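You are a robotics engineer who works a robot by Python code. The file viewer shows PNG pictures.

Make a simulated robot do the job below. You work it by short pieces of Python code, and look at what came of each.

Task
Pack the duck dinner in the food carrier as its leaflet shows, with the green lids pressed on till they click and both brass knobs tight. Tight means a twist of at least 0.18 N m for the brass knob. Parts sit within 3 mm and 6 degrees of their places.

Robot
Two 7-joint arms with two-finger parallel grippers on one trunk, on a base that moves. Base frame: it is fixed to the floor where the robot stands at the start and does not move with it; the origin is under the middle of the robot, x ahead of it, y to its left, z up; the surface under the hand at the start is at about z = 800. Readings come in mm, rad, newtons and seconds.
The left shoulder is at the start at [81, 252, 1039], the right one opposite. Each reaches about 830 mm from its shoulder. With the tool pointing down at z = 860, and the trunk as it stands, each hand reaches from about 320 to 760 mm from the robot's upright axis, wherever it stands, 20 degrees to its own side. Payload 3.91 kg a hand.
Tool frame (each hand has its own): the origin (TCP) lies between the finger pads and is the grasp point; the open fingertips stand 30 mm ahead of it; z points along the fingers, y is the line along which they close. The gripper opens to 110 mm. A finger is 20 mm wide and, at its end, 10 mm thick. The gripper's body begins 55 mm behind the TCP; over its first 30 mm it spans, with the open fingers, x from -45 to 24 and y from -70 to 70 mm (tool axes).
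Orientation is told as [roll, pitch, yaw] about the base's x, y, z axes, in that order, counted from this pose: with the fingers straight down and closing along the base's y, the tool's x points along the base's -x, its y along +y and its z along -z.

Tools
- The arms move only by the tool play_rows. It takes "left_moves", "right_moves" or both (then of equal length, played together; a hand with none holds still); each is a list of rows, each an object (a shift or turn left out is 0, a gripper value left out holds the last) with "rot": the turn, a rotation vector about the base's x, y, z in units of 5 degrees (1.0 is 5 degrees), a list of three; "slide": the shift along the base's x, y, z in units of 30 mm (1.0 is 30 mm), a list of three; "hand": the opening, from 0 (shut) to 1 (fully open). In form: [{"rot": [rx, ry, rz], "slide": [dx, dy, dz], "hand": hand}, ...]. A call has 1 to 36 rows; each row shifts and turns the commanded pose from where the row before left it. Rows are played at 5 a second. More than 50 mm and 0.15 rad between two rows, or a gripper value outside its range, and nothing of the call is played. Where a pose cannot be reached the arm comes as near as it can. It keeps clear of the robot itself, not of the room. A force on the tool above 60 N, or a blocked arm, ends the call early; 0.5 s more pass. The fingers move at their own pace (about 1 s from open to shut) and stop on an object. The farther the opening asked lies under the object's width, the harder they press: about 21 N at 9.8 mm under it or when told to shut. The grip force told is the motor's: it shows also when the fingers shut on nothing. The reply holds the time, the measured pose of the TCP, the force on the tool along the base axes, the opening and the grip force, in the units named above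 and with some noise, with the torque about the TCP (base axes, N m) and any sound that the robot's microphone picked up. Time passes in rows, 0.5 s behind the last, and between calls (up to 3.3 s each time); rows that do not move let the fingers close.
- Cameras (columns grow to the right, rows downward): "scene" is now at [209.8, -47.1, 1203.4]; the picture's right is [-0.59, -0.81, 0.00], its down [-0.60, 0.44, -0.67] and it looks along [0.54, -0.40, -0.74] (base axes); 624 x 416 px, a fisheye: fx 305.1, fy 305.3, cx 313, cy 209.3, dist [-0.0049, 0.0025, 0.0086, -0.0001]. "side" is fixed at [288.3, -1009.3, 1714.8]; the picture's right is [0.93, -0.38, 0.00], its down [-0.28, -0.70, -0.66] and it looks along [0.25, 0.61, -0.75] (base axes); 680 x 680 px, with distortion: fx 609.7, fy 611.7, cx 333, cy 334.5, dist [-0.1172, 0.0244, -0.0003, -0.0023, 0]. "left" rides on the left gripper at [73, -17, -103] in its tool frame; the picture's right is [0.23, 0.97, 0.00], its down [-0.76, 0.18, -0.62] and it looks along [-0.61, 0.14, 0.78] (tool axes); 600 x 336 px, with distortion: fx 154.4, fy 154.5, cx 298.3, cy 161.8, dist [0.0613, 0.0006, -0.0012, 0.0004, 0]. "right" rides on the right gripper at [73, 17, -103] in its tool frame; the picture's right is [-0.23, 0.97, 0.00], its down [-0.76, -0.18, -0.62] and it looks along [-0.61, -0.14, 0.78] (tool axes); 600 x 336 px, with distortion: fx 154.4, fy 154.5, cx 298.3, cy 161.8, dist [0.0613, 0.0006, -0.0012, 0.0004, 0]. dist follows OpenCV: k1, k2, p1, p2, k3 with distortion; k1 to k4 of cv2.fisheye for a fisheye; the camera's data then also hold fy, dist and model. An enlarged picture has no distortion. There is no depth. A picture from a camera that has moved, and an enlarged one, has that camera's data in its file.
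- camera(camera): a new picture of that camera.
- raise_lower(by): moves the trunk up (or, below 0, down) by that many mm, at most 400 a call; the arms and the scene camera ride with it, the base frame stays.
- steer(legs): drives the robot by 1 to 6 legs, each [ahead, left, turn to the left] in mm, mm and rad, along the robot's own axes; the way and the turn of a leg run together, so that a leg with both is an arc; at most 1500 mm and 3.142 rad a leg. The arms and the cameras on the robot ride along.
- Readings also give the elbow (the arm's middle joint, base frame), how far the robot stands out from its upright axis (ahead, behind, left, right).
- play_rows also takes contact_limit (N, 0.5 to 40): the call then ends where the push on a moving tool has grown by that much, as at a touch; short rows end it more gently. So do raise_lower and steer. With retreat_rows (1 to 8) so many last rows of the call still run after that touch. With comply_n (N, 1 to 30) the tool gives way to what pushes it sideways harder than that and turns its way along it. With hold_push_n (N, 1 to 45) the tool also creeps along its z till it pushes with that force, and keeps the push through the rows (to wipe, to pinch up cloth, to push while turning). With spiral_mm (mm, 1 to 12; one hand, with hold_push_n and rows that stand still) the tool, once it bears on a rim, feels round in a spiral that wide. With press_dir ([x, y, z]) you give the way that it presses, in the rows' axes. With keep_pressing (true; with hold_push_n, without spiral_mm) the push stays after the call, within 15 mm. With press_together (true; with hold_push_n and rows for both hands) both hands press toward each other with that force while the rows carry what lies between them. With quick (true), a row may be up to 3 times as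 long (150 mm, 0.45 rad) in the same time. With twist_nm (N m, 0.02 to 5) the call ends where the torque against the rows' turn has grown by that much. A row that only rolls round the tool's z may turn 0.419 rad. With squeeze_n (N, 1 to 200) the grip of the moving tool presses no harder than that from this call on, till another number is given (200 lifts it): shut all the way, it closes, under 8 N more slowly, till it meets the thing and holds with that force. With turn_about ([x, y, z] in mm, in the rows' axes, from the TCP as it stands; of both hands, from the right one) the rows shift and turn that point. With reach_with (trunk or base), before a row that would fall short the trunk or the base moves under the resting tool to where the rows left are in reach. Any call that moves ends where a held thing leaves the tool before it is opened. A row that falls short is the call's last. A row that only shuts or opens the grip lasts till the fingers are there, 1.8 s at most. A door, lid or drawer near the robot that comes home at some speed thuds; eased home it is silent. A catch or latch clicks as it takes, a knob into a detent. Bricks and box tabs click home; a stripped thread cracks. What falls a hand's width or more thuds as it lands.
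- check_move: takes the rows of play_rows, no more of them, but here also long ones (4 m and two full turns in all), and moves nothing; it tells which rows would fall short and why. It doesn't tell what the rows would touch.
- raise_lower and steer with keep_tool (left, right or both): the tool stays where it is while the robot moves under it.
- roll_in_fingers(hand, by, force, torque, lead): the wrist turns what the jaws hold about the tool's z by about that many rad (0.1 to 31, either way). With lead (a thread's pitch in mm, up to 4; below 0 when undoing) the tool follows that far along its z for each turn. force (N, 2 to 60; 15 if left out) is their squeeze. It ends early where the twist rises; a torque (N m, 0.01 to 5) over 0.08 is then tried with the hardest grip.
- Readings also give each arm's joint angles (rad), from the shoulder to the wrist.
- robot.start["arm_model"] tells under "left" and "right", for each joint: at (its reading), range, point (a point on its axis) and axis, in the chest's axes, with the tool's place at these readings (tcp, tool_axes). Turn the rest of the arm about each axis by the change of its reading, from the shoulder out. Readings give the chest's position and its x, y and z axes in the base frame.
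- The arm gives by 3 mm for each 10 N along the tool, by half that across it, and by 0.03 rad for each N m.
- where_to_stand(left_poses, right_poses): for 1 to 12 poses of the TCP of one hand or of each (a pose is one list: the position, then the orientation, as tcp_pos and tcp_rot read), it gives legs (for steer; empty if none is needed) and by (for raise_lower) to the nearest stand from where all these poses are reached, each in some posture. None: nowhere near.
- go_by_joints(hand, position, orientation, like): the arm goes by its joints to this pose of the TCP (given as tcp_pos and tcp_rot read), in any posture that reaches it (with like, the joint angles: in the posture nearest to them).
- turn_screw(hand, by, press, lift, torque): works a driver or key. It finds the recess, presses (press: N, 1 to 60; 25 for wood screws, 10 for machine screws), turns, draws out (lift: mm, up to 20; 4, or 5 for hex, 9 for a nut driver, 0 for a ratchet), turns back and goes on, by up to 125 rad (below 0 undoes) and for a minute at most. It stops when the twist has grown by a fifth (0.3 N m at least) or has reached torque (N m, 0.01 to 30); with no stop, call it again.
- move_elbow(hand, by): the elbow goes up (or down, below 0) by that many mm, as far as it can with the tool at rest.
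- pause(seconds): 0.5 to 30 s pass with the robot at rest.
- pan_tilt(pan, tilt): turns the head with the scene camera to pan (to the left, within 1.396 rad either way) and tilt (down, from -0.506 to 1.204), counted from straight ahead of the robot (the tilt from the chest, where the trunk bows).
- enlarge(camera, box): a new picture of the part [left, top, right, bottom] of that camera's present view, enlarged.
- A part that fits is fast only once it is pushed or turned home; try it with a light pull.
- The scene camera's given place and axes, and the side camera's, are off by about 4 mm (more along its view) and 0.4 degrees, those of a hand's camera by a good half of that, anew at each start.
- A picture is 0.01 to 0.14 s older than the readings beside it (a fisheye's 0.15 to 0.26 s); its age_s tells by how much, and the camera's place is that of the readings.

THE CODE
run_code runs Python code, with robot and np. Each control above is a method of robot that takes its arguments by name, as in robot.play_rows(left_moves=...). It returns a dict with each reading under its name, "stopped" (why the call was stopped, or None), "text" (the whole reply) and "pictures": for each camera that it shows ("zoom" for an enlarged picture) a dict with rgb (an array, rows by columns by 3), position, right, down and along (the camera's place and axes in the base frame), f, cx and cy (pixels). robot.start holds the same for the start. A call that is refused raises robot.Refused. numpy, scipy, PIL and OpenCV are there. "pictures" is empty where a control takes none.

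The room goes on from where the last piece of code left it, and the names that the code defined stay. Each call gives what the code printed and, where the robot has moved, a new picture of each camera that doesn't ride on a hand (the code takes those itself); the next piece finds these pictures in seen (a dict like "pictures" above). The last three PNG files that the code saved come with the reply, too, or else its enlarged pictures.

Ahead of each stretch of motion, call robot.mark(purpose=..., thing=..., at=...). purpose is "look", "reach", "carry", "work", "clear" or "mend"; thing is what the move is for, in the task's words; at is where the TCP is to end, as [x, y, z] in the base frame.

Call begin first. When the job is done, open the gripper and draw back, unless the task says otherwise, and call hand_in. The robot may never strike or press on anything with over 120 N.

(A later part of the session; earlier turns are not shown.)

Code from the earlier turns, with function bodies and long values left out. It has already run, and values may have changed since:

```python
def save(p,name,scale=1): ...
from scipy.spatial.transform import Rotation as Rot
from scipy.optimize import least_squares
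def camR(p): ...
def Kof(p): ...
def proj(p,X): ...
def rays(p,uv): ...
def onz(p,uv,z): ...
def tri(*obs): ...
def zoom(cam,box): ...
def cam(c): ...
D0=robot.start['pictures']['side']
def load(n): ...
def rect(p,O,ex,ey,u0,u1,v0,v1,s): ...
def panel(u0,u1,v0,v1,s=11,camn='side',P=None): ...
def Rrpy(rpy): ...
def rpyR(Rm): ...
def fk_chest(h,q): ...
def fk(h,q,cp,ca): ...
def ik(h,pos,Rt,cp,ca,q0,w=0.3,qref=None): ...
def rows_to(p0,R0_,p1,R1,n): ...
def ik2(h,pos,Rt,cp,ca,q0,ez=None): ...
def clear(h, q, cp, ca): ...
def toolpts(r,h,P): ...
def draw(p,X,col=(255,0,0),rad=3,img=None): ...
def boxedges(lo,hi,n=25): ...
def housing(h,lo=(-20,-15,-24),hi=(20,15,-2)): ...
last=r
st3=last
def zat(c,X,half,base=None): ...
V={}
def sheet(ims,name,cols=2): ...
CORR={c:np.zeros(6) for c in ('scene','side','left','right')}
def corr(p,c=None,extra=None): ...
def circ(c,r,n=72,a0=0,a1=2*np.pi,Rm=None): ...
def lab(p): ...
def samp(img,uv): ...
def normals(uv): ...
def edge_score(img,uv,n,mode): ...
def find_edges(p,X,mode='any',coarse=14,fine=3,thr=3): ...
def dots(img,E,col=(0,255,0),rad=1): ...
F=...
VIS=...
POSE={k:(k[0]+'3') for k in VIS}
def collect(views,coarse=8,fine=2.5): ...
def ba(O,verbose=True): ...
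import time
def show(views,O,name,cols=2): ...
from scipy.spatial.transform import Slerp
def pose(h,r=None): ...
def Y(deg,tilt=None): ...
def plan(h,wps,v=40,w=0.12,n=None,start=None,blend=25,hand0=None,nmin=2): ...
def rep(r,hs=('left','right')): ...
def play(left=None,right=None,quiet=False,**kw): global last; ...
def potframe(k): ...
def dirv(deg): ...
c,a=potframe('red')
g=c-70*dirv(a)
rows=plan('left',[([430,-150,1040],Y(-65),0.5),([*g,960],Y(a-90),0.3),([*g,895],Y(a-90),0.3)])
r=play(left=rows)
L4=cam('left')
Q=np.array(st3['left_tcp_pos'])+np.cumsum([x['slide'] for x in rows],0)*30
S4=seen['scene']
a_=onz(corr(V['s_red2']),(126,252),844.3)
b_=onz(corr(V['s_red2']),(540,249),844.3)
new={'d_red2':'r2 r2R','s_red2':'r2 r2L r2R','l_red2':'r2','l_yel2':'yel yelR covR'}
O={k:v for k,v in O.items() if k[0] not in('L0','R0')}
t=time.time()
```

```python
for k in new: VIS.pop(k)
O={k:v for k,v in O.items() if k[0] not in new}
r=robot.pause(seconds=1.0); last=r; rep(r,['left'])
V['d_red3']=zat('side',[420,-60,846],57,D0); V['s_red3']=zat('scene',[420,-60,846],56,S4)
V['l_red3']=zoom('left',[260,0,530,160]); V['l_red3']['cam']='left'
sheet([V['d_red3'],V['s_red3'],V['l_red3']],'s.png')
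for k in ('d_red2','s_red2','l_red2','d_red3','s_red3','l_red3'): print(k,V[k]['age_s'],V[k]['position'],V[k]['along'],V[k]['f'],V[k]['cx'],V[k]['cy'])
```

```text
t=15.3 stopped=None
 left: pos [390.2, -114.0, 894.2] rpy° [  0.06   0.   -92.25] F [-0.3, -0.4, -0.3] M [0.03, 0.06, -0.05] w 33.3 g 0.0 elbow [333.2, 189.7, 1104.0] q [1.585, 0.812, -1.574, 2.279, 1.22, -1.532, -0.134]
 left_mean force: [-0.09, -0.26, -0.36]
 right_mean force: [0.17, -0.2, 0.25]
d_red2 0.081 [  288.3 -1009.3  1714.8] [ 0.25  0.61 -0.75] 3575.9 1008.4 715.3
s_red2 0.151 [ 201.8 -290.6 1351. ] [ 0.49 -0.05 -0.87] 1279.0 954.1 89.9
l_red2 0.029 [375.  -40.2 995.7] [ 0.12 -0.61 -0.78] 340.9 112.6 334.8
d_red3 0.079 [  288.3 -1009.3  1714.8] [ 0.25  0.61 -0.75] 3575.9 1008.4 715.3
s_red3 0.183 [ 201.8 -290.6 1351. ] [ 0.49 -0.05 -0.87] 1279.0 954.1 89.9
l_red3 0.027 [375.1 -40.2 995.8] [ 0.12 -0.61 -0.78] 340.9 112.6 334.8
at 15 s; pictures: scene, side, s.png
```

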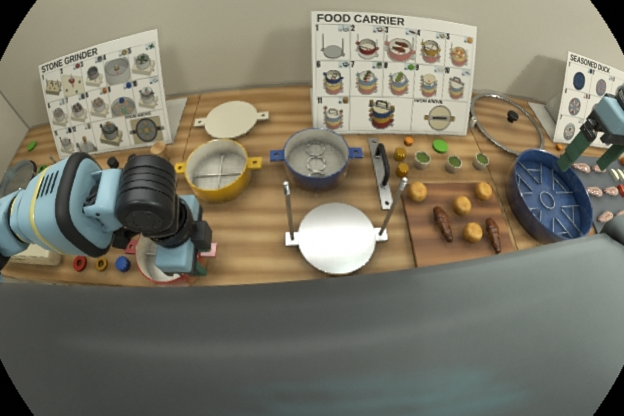

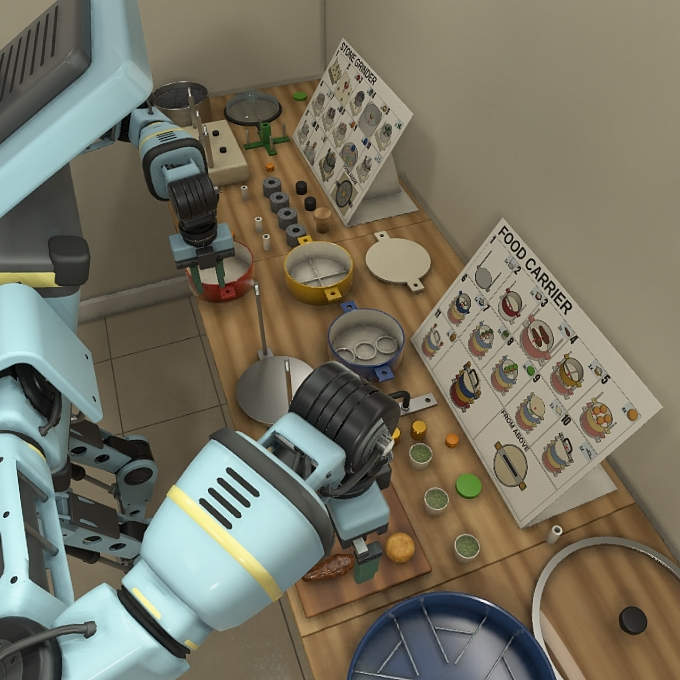

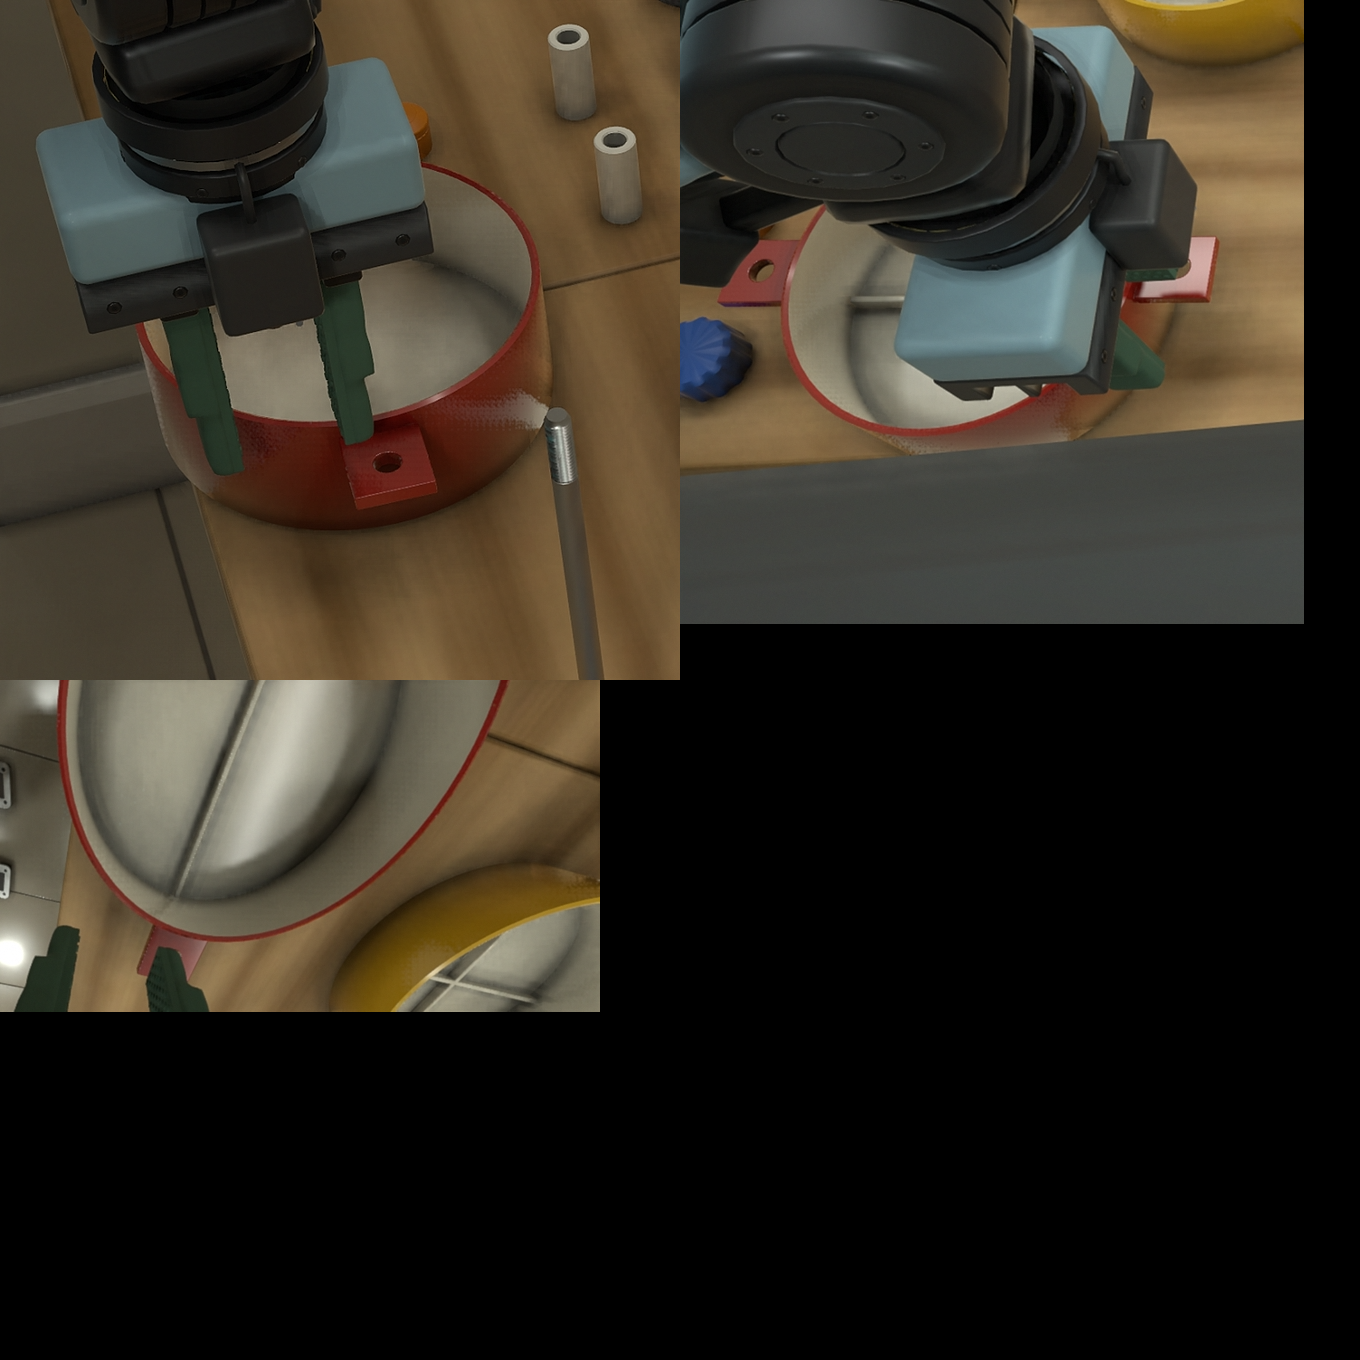

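```python
CORR.update(scene=np.r_[-2.63,1.6,1.26,np.radians([0.18,0.21,-0.64])],side=np.r_[-2.28,-1.16,5.06,np.radians([0.02,0.13,0.07])],left=np.r_[-0.72,1.16,-0.21,np.radians([0.1,-0.04,-0.1])],right=np.r_[-2.98,0.7,-0.51,np.radians([-0.06,0.05,0.23])])
ba(O,False)
a_=onz(corr(V['s_red3']),(83,269),844.3); b_=onz(corr(V['d_red3']),(388,461),844.3); print(a_,b_,np.linalg.norm(a_-b_))
F['r2L']=np.r_[a_,5]; F['r2R']=np.r_[b_,5]; F['r2']=np.r_[(a_+b_)[:2]/2,850.7,68.9]
V['l_yel3']=zoom('left',[400,70,600,220]); V['l_yel3']['cam']='left'
new={'d_red3':'r2 r2R','s_red3':'r2','l_red3':'r2','l_yel3':'yel yelL yelR covR'}
VIS.update(new); POSE.update(d_red3='d',s_red3='s4',l_red3='l4',l_yel3='l4')
O.update(collect(new,8,3))
show(list(new),O,'a.png')
ba(O)
```

```text
[436.18  52.27 844.3 ] [ 422.16 -119.61  844.3 ] 172.44901294753717
scene [-3.04  2.58 -0.96] [ 0.18  0.19 -0.64] sd [0.69 0.83 1.03] [0.05 0.06 0.07]
side [-2.4  -0.83  0.72] [0.04 0.12 0.07] sd [1.39 1.19 1.66] [0.05 0.06 0.07]
left [ 0.07  1.48 -1.23] [ 0.07  0.   -0.07] sd [0.4  0.76 0.86] [0.05 0.06 0.07]
right [-4.42  0.39 -1.39] [-0.07  0.08  0.24] sd [0.99 1.01 1.11] [0.07 0.07 0.07]
barF [ 686.74 -486.59  806.05    4.93] [0.62 0.61 1.26 0.07]
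barN [ 512.48 -479.83  806.08    5.03] [0.52 0.56 1.24 0.05]
blu [ 628.43 -338.94  850.24   69.22] [0.41 0.41 1.2  0.11]
bluL [ 631.82 -251.81  843.91    5.03] [0.36 0.34 1.21 0.06]
bluR [ 624.93 -426.19  844.14    5.05] [0.49 0.5  1.21 0.05]
covL [804.78 -42.3  809.45   4.85] [0.59 0.53 1.31 0.05]
covR [ 801.34 -216.78  809.69    4.88] [0.56 0.47 1.27 0.05]
r2 [427.67 -31.87 850.14  69.28] [0.36 0.37 1.2  0.14]
r2R [  287.17 -1006.98  1714.59     0.68] [ 4.77  0.81 20.17  4.38]
red [ 461.52 -114.32  849.98   69.26] [0.32 0.34 1.2  0.12]
redL [464.92 -27.2  843.43   5.14] [0.36 0.39 1.22 0.07]
redR [ 458.11 -201.52  843.6     5.18] [0.33 0.34 1.21 0.07]
yel [ 619.12 -117.78  849.97   69.1 ] [0.33 0.31 1.21 0.12]
yelL [622.4  -30.81 843.93   4.87] [0.38 0.37 1.23 0.05]
yelR [ 615.64 -204.95  843.97    4.91] [0.32 0.32 1.2  0.05]
{'s_red:red': 0.06, 's_red:redL': 0.11, 's_red:redR': 0.09, 's_yel:yel': 0.09, 's_yel:yelL': 0.08, 's_yel:yelR': 0.1, 's_blu:blu': 0.06, 's_blu:bluL': 0.08, 's_blu:bluR': 0.09, 's_cov:covL': 0.07, 's_cov:covR': 0.06, 's_bar:barN': 0.03, 's_bar:barF': 0.1, 'A:red': 0.16, 'A:yel': 0.26, 'A:blu': 0.3, 'A:redL': 0.12, 'A:redR': 0.1, 'A:yelL': 0.23, 'A:yelR': 0.4, 'A:bluL': 0.42, 'A:covL': 0.35, 'A:covR': 0.55, 'A:barN': 0.75, 'B:yel': 0.16, 'B:blu': 0.1, 'B:yelL': 0.14, 'B:yelR': 0.12, 'B:bluL': 0.16, 'B:bluR': 0.14, 'B:covL': 0.21, 'B:covR': 0.17, 'B:barN': 0.15, 'B:barF': 0.12, 'd_red:red': 0.07, 'd_red:redL': 0.11, 'd_blu:blu': 0.06, 'd_blu:bluL': 0.09, 'd_blu:bluR': 0.15, 'd_cov:covL': 0.15, 'd_cov:covR': 0.11, 'l_red:red': 0.15, 'l_red:redL': 0.1, 'l_red:redR': 0.1, 'l_yel:yel': 0.09, 'l_yel:yelL': 0.05, 'l_yel:yelR': 0.06, 'l_yel:bluL': 0.13, 'l_blu:blu': 0.07, 'l_blu:bluL': 0.09, 'l_cov:covL': 0.12, 'l_cov:covR': 0.09, 'l_bar:barN': 0.14, 'r_bar:barN':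 0.09, 'r_bar:bluR': 0.19, 'r_blu:blu': 0.09, 'r_blu:bluL': 0.31, 'r_blu:bluR': 0.35, 'r_blu:yelR': 0.09, 'r_blu:covR': 0.12, 'r_blu:barN': 0.1, 'r_cov:covL': 0.11, 'r_cov:covR': 0.11, 'd_red3:r2': 0.06, 'd_red3:r2R': 0.0, 's_red3:r2': 0.04, 'l_red3:r2': 0.04, 'l_yel3:yel': 0.12, 'l_yel3:yelL': 0.08, 'l_yel3:yelR': 0.25, 'l_yel3:covR': 0.31}
{'d': [-0.0, -0.0, 0.0, 0.0, 0.0, 0.0], 'l3': [-0.0, -0.1, 0.1, 0.4, -0.2, -0.4], 'l4': [0.0, 0.1, -0.1, -0.4, 0.2, 0.3], 'r3': [-0.1, 0.0, -0.0, -0.0, 0.1, 0.2], 's0': [0.0, 0.1, -0.1, -0.5, 0.0, 0.1], 's3': [-0.1, -0.1, 0.0, 0.4, -0.3, -0.3], 's4': [0.0, -0.0, 0.0, 0.1, 0.3, 0.0]}
at 15 s; pictures: a.png
```

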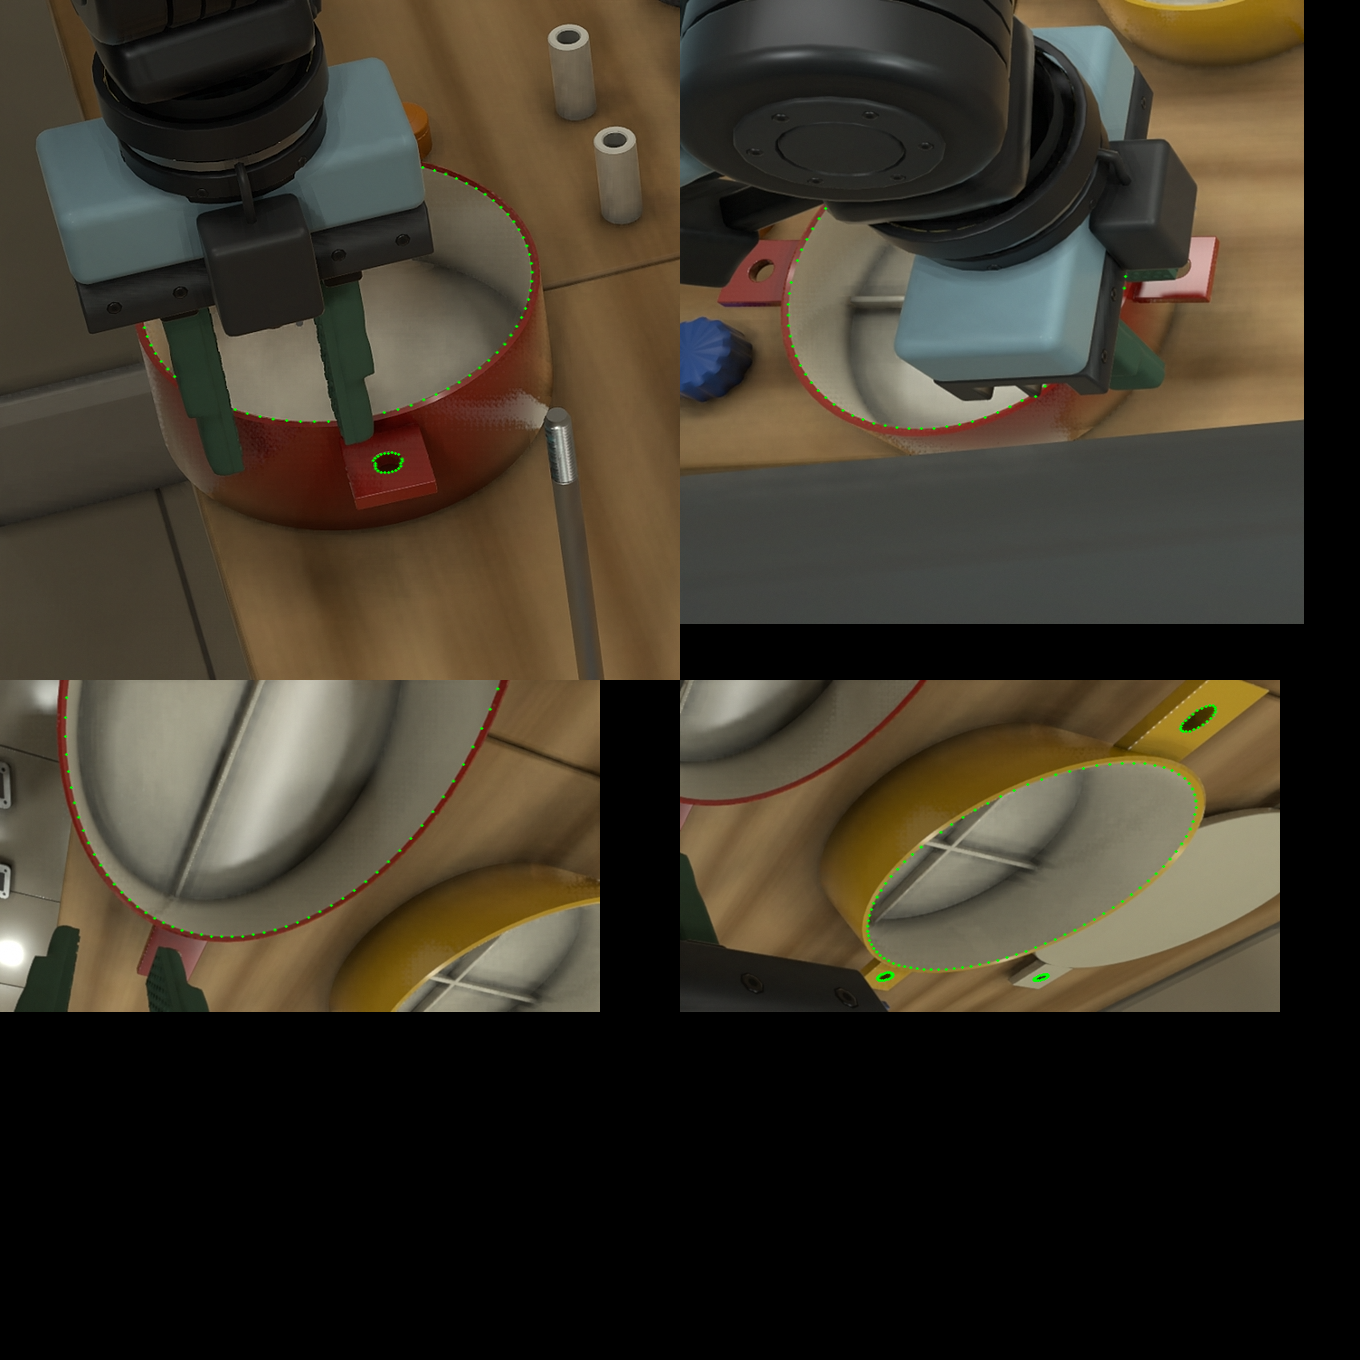

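```python
O.pop(('d_red3','r2R')); VIS['d_red3']='r2'
def fitcirc(views,c0,r,mode='any',coarse=8,fine=2.5,freez=False,freer=False,n=None,arc=None,name=None,thr=3,it=2):
    c=np.array(c0,float); n=n or (72 if r>12 else 28); modes=mode if isinstance(mode,list) and len(mode)==len(views) and not np.isscalar(mode[0]) or (isinstance(mode,list) and isinstance(mode[0],str)) else [mode]*len(views)
    for i in range(it):
        Es=[find_edges(p,circ(c,r,n),m,coarse if i==0 else 0,fine,thr) for p,m in zip(views,modes)]
        D=[(corr(p)['position'],rays(corr(p),E)) for p,E in zip(views,Es) if len(E)>2]
        def res(x):
            z=x[2] if freez else c0[2]; rr=x[3] if freer else r
            out=[np.linalg.norm((o+d_*((z-o[2])/d_[:,2])[:,None])[:,:2]-x[:2],axis=1)-rr for o,d_ in D]
            return np.r_[np.concatenate(out),0.02*(x[2]-c0[2]),0.02*(x[3]-r)]
        s=least_squares(res,np.r_[c,r],loss='cauchy',f_scale=0.3); c=np.r_[s.x[:2],s.x[2] if freez else c0[2]]; rr=s.x[3] if freer else r
        r=rr
    fitcirc.Es=Es; fitcirc.med=float(np.median(np.abs(s.fun[:-2])))
    if name:
        sheet([dots(draw(corr(p),circ(c,r,n),(255,0,255),0.7),E,(0,255,0),0.8) for p,E in zip(views,Es)],name)
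    return np.r_[c,r]
F['r2L']=fitcirc([V['s_red3']],[436,53,843.7],5.1,'dark_in'); F['r2R']=fitcirc([V['d_red3']],[421,-119,843.7],5.1,'dark_in')
print(F['r2L'],F['r2R'],potframe('r2'),np.linalg.norm(F['r2L']-F['r2R']),F['r2'])
def rodmid(p,xy,zs,r=4,coarse=10):
    q=corr(p); img=lab(p); out=[]
    X=np.array([[xy[0],xy[1],z] for z in zs]); uv=proj(q,X); t=uv[-1]-uv[0]; t/=np.linalg.norm(t); n=np.array([t[1],-t[0]])
    v=X[0]-q['position']; side=np.cross(v,[0,0,1]); side/=np.linalg.norm(side)
    e1=proj(q,X+r*side); e2=proj(q,X-r*side); H,W=img.shape[:2]
    ok=(uv[:,0]>15)&(uv[:,0]<W-15)&(uv[:,1]>5)&(uv[:,1]<H-5); e1,e2=e1[ok],e2[ok]
    if ok.sum()<3: return None
    s=np.arange(-coarse,coarse+.01,.1)
    sc=sum(np.sqrt(np.clip(edge_score(img,e[None]+s[:,None,None]*n,n,'any'),0,25)).mean(1) for e in (e1,e2))
    k=np.argmax(sc); m=uv[ok].mean(0)+s[k]*n; d_=rays(q,m)[0]; nn=np.cross(d_,[0,0,1]); nn/=np.linalg.norm(nn)
    return nn[:2],nn@q['position'],s[k],np.linalg.norm(v)/q['f']
def fitrod(views,xy,zs,coarse=10):
    ms=[(k,rodmid(V[k] if isinstance(k,str) else k,xy,zs,coarse=coarse)) for k in views]; ms=[(k,m) for k,m in ms if m]
    w=np.array([1/max(m[3],0.3) for k,m in ms]); A_=np.array([m[0] for k,m in ms]); b=np.array([m[1] for k,m in ms])
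    x=np.linalg.lstsq(A_*w[:,None],b*w,rcond=None)[0]; print(x,{(k if isinstance(k,str) else k['cam']):round(float(e),2) for (k,m),e in zip(ms,A_@x-b)}); return x
for zs in (np.arange(820,890,4.),np.arange(900,970,4.)):
    rl=fitrod(['s_car','A','B','d_red','d_red3','r_car'],[447,-275],zs); rr=fitrod(['s_car','A','B','r_car','s_bar'],[439,-449],zs); print(np.linalg.norm(rl-rr))
```

```text
[434.46  55.43 843.7    5.1 ] [ 420.84 -118.36  843.7     5.1 ] (array([427.65, -31.47]), np.float64(-4.4801758997291845)) 174.3294545262222 [427.67 -31.87 850.14  69.28]
[ 447.28 -274.88] {'s_car': -0.06, 'A': 0.33, 'B': 0.12, 'd_red': -0.0, 'r_car': 0.03}
[ 440.43 -449.15] {'s_car': 0.01, 'A': 0.66, 'B': 0.04, 'r_car': 0.17, 's_bar': -0.08}
174.40519166834295
[ 447.31 -274.8 ] {'s_car': -0.08, 'A': 0.41, 'B': 0.14, 'd_red': 0.02, 'd_red3': -0.01}
[ 440.42 -449.13] {'s_car': 0.01, 'A': 0.71, 'B': 0.05, 'r_car': 0.14, 's_bar': -0.08}
174.4586396775556
at 15 s; pictures: none, as the robot has not moved
```

```python
RODS=[np.array([447.3,-274.85]),np.array([440.42,-449.14])]
CC=(RODS[0]+RODS[1])/2; u_=RODS[0]-RODS[1]; CA=np.degrees(np.arctan2(-u_[0],u_[1])); print(CC,CA)
c,a=np.array([427.66,-31.7]),-4.48; g=c-70.3*dirv(a); print(g)
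rows=plan('left',[([*g,890],Y(a-90)),([*g,847],Y(a-90))],v=30,blend=15)
print(len(rows),robot.check_move(left_moves=rows)['text'])
robot.mark(purpose='reach',thing='red pot',at=[*g,847])
r=play(left=rows)
V['l5']=zoom('left',[250,0,520,160]); V['l5']['cam']='left'; V['d5']=zat('side',[420,-40,846],57,D0)
print(fitcirc([V['l5'],V['d5']],[*c,850.1],69.2,'chroma_out',name='a.png'),fitcirc.med)
```

```text
[ 443.86 -362.  ] -2.2605450988713685
[357.57 -26.21]
7 every row is in reach
t=17.0 stopped=None
 left: pos [359.9, -24.9, 848.8] rpy° [  0.29  -0.23 -94.54] F [0.6, -0.8, -0.4] M [-0.01, 0.03, 0.0] w 33.3 g 0.0 elbow [250.1, 254.7, 1115.1] q [1.487, 1.119, -1.665, 2.351, 1.072, -1.363, -0.356]
 left joints allow a turn about the tool's z of: [2.793, -3.491]
[427.73 -31.76 850.1   69.2 ] 0.1188191027444887
at 17 s; pictures: scene, side, a.png
```

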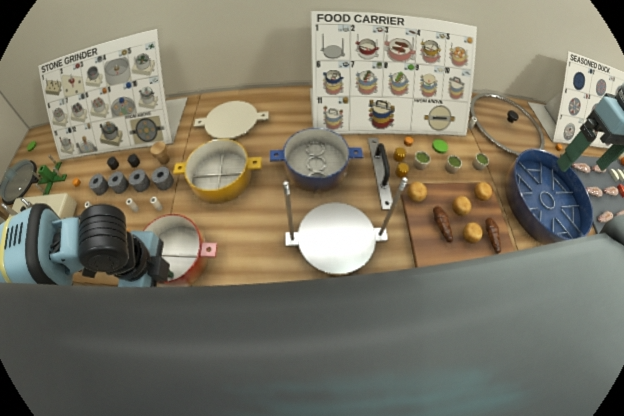

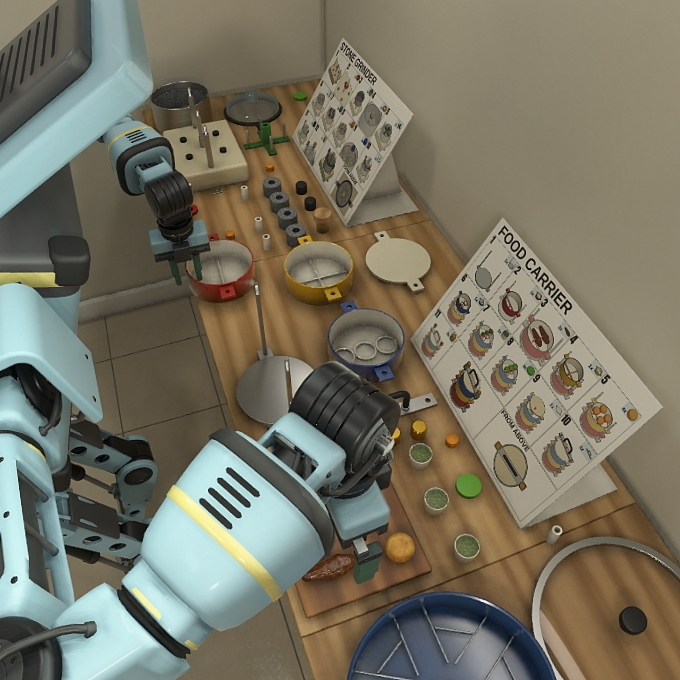

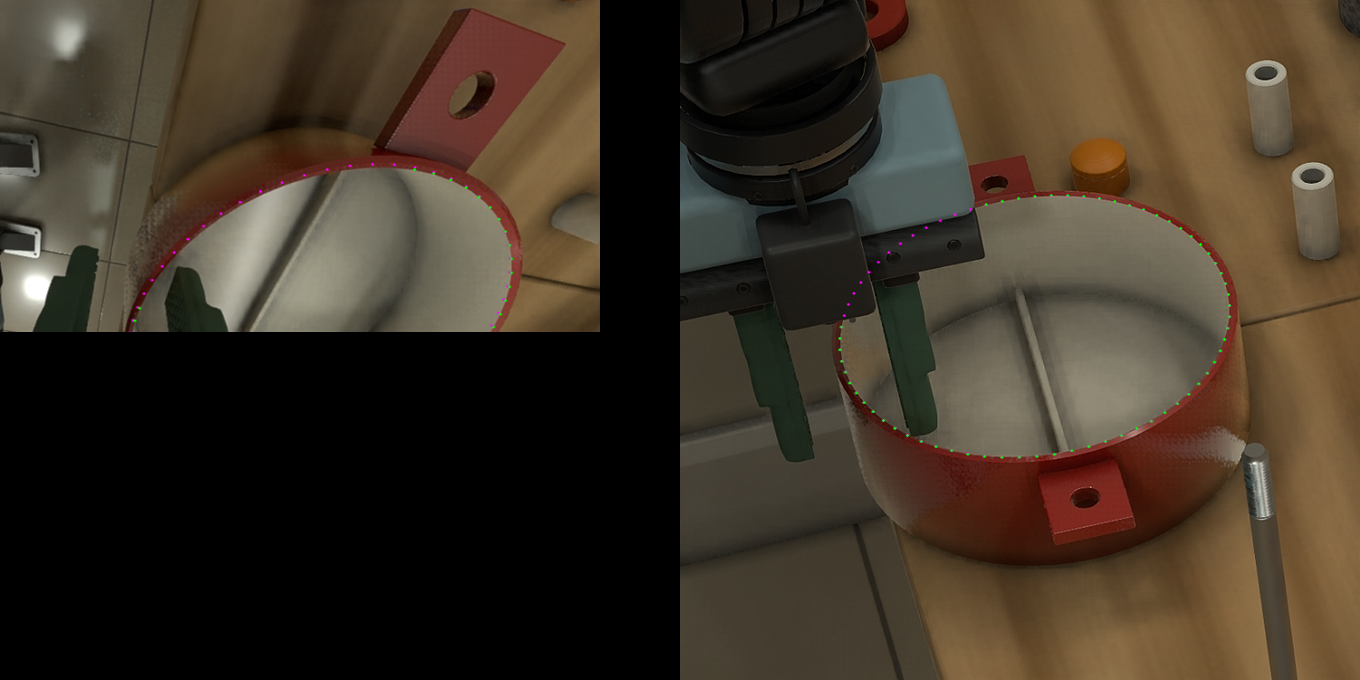

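```python
V['l5']['st']=last
p,Rm=pose('left'); dlt=np.r_[g,847.5]-p; rv=Rot.from_matrix(Y(a-90)@Rm.T).as_rotvec()
rows=[dict(slide=(dlt/30).tolist(),rot=(np.degrees(rv)/5).tolist(),hand=0.15),dict(hand=0.0),{}]
r=play(left=rows)
V['l6']=zoom('left',[250,0,520,160]); V['l6']['cam']='left'; V['d6']=zat('side',[420,-40,846],57,D0)
print(fitcirc([V['d6']],[*c,850.1],69.2,'chroma_out'),fitcirc.med, fitcirc([V['d6']],F['r2R'][:3],5.1,'dark_in'))
sheet([V['l6'],V['d6']],'a.png')
# the legs, for the right hand's next reach
for k,uv in (('1thin',(829-0,1052-624)),): pass
print(onz(corr(V['s_food']),[(204,428),(146,300),(480,492),(420,352)],820))
print(onz(corr(V['C']),[(135,293),(240,240),(138,495),(262,450)],820))
```

```text
t=17.9 stopped=None
 left: pos [359.2, -26.2, 846.7] rpy° [ -0.06   0.46 -94.37] F [0.0, 0.5, -0.3] M [0.01, -0.12, 0.07] w 4.8 g 21.7 elbow [251.2, 250.9, 1113.3] q [1.484, 1.107, -1.667, 2.346, 1.068, -1.374, -0.347]
 left_mean force: [-0.37, 0.8, 0.05]
 right_mean force: [-0.19, 0.06, 0.19]
 left joints allow a turn about the tool's z of: [2.793, -3.491]
[428.14 -31.72 850.1   69.2 ] 0.054908275684041996 [ 421.1  -118.14  843.7     5.1 ]
[[ 407.73 -591.13  820.  ]
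 [ 476.41 -585.31  820.  ]
 [ 366.34 -704.95  820.  ]
 [ 437.13 -707.45  820.  ]]
[[ 407.56 -593.82  820.  ]
 [ 479.98 -585.6   820.  ]
 [ 367.14 -706.67  820.  ]
 [ 440.74 -709.87  820.  ]]
at 18 s; pictures: scene, side, a.png
```

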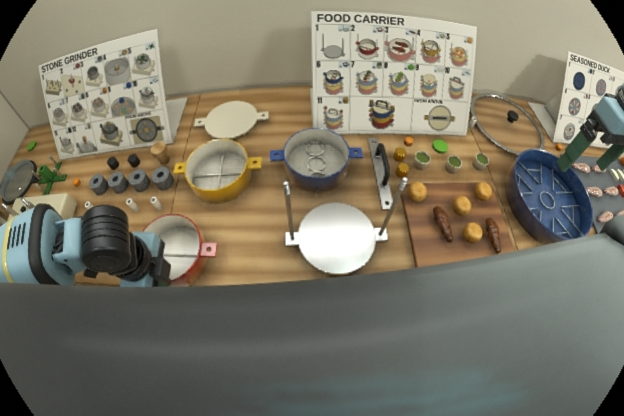

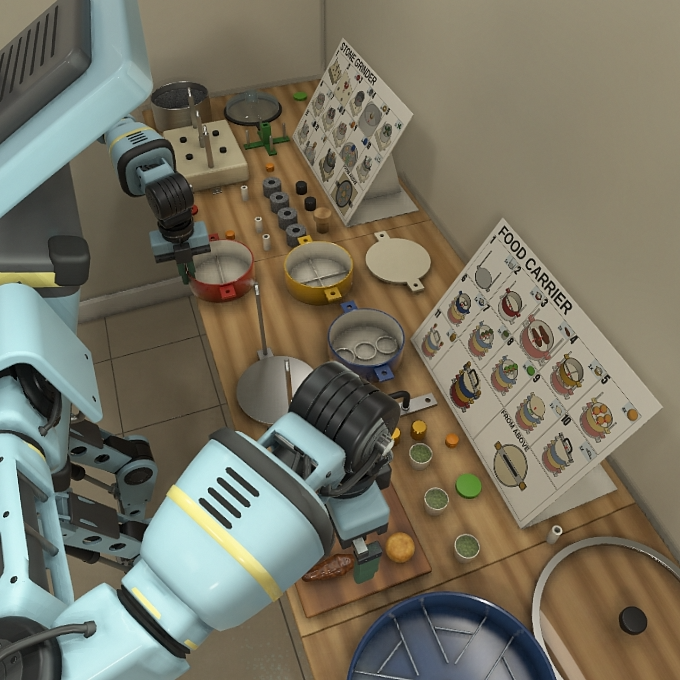

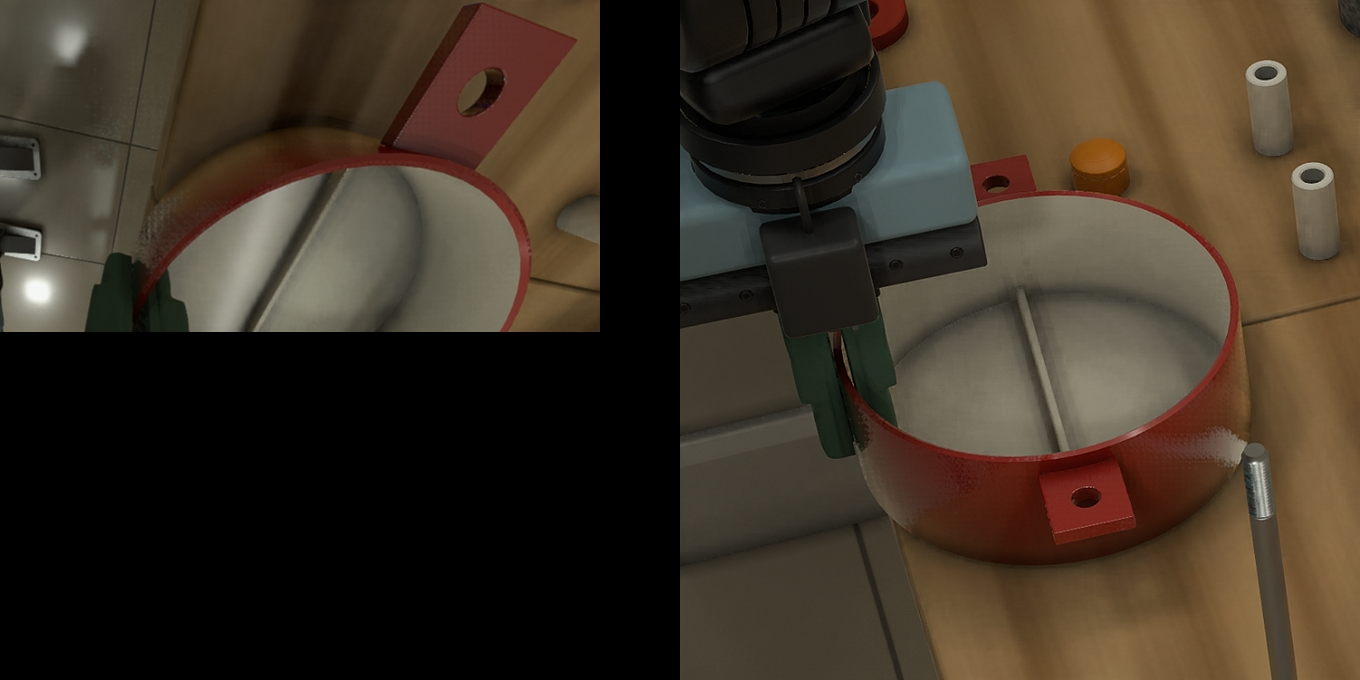

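```python
print(tri((corr(V['s_car']),(56,145.5)),(corr(V['d6']),(575,451)),(corr(V['l_car']),(499,53))))
print(tri((corr(V['s_car']),(604,124)),(corr(V['B']),(212,428)),(corr(V['s_bar']),(255,434))))
def T4(p,Rm): T=np.eye(4); T[:3,:3]=Rm; T[:3,3]=p; return T
def Rz(deg): return Rot.from_euler('z',deg,degrees=True).as_matrix()
Tpot=T4([428.1,-31.6,850.1],Rz(-4.48)); GR=np.linalg.inv(T4(*pose('left')))@Tpot   # pot in tool
def hand_for(Tobj,G): T=Tobj@np.linalg.inv(G); return T[:3,3],T[:3,:3]
ph,Rh=hand_for(T4([*CC,1020],Rz(CA)),GR); print(ph,np.degrees(rpyR(Rh)))
p,Rm=pose('left')
rowsL=plan('left',[(p+[3,0,60],Rm),([366,-110,1050],Rh),([370,-200,1078],Rh),(ph+[0,0,60],Rh),(ph,Rh)],v=36,blend=25)
rowsR=plan('right',[([405,-730,1020],Y(110),0.7),([410,-707,930],Y(178),0.55)],v=36,w=0.14)
print(len(rowsL),len(rowsR)); n=max(len(rowsL),len(rowsR))
print(robot.check_move(left_moves=rowsL+[{}]*(n-len(rowsL)),right_moves=rowsR+[{}]*(n-len(rowsR)))['text'])
print(p+np.cumsum([x['slide'] for x in rowsL],0)*30)
```

```text
(array([ 446.73, -275.01,  997.  ]), [0.42, 0.75, 0.55])
(array([ 440.5 , -449.15,  995.87]), [0.11, 0.28, 0.34])
[ 374.8  -359.27 1016.6 ] [ -0.06   0.46 -92.15]
17 24
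every row is in reach
[[ 359.89  -26.2   860.56]
 [ 361.39  -26.73  890.84]
 [ 362.62  -36.02  923.  ]
 [ 363.43  -53.28  953.01]
 [ 364.22  -70.8   982.96]
 [ 365.02  -88.31 1012.91]
 [ 365.87 -107.21 1041.12]
 [ 367.12 -135.21 1057.84]
 [ 368.59 -168.32 1068.14]
 [ 369.97 -201.76 1076.2 ]
 [ 371.09 -236.18 1077.68]
 [ 372.14 -270.87 1077.38]
 [ 373.18 -305.55 1077.07]
 [ 374.21 -339.75 1076.28]
 [ 374.77 -358.2  1059.88]
 [ 374.8  -359.27 1030.48]
 [ 374.8  -359.27 1016.6 ]]
at 18 s; pictures: scene, side
```

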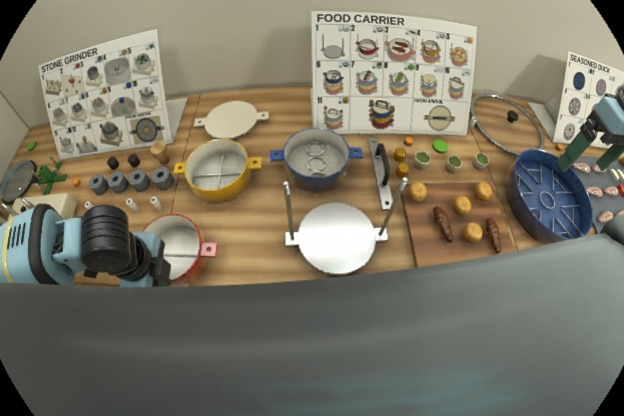

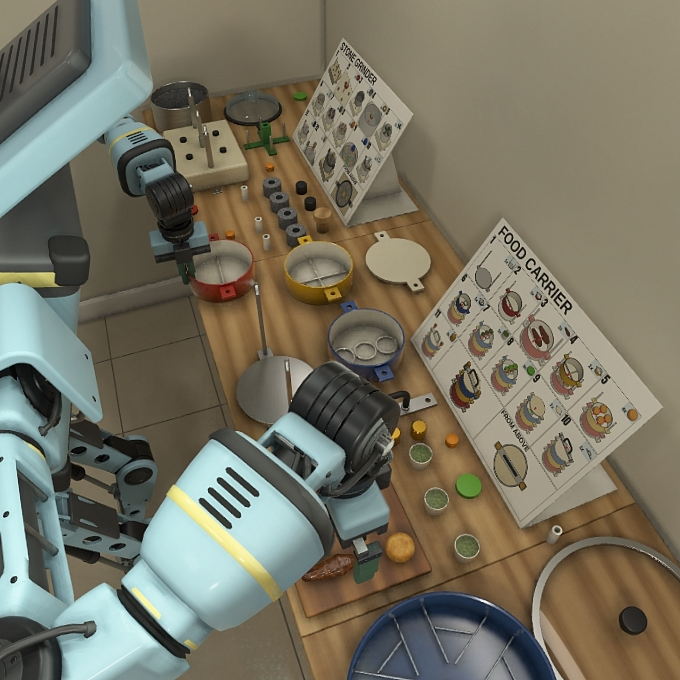

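```python
RODTOP=996
rowsL=plan('left',[(p+[3,0,60],Rm),([366,-110,1050],Rh),([370,-200,1078],Rh),(ph+[0,0,60],Rh),(ph,Rh)],n=24,blend=25)
robot.mark(purpose='carry',thing='red pot',at=ph.tolist())
r=play(left=rowsL,right=rowsR)
def hoverviews(zc,tag):
    Sx=cam('scene'); out={}
    out['s']=zat('scene',[*CC,zc],95,Sx); out['sL']=zat('scene',[*RODS[0],zc],35,Sx); out['sR']=zat('scene',[*RODS[1],zc],35,Sx)
    out['d']=zat('side',[*CC,zc],75,D0); out['dL']=zat('side',[*RODS[0],zc],40,D0); out['dR']=zat('side',[*RODS[1],zc],40,D0)
    out['l']=zoom('left',[280,0,520,135]); out['l']['cam']='left'
    for k,v in out.items(): V[tag+k]=v
    return out
H=hoverviews(1008,'h1')
sheet([H['s'],H['d'],H['l']],'a.png'); sheet([H['sL'],H['sR'],H['dL'],H['dR']],'b.png')
```

```text
t=23.4 stopped=None
 left: pos [374.0, -361.4, 1016.5] rpy° [ -0.46   0.23 -92.19] F [0.4, 1.0, -2.9] M [0.03, 0.14, -0.04] w 4.8 g 21.1 elbow [430.4, -60.5, 1189.1] q [1.925, 0.007, -1.517, 1.854, 1.587, -1.628, 0.234]
 right: pos [411.3, -704.6, 929.7] rpy° [  0.17  -0.06 178.08] F [0.2, 0.5, -0.4] M [0.01, 0.04, 0.03] w 60.4 g 0.1 elbow [176.5, -853.8, 1254.2] q [-0.22, 1.848, 0.201, 2.136, 1.557, -1.114, -2.429]
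 left joints allow a turn about the tool's z of: [3.142, -2.793]
 right joints allow a turn about the tool's z of: [5.411, -0.524]
at 23 s; pictures: scene, side, a.png, b.png
```

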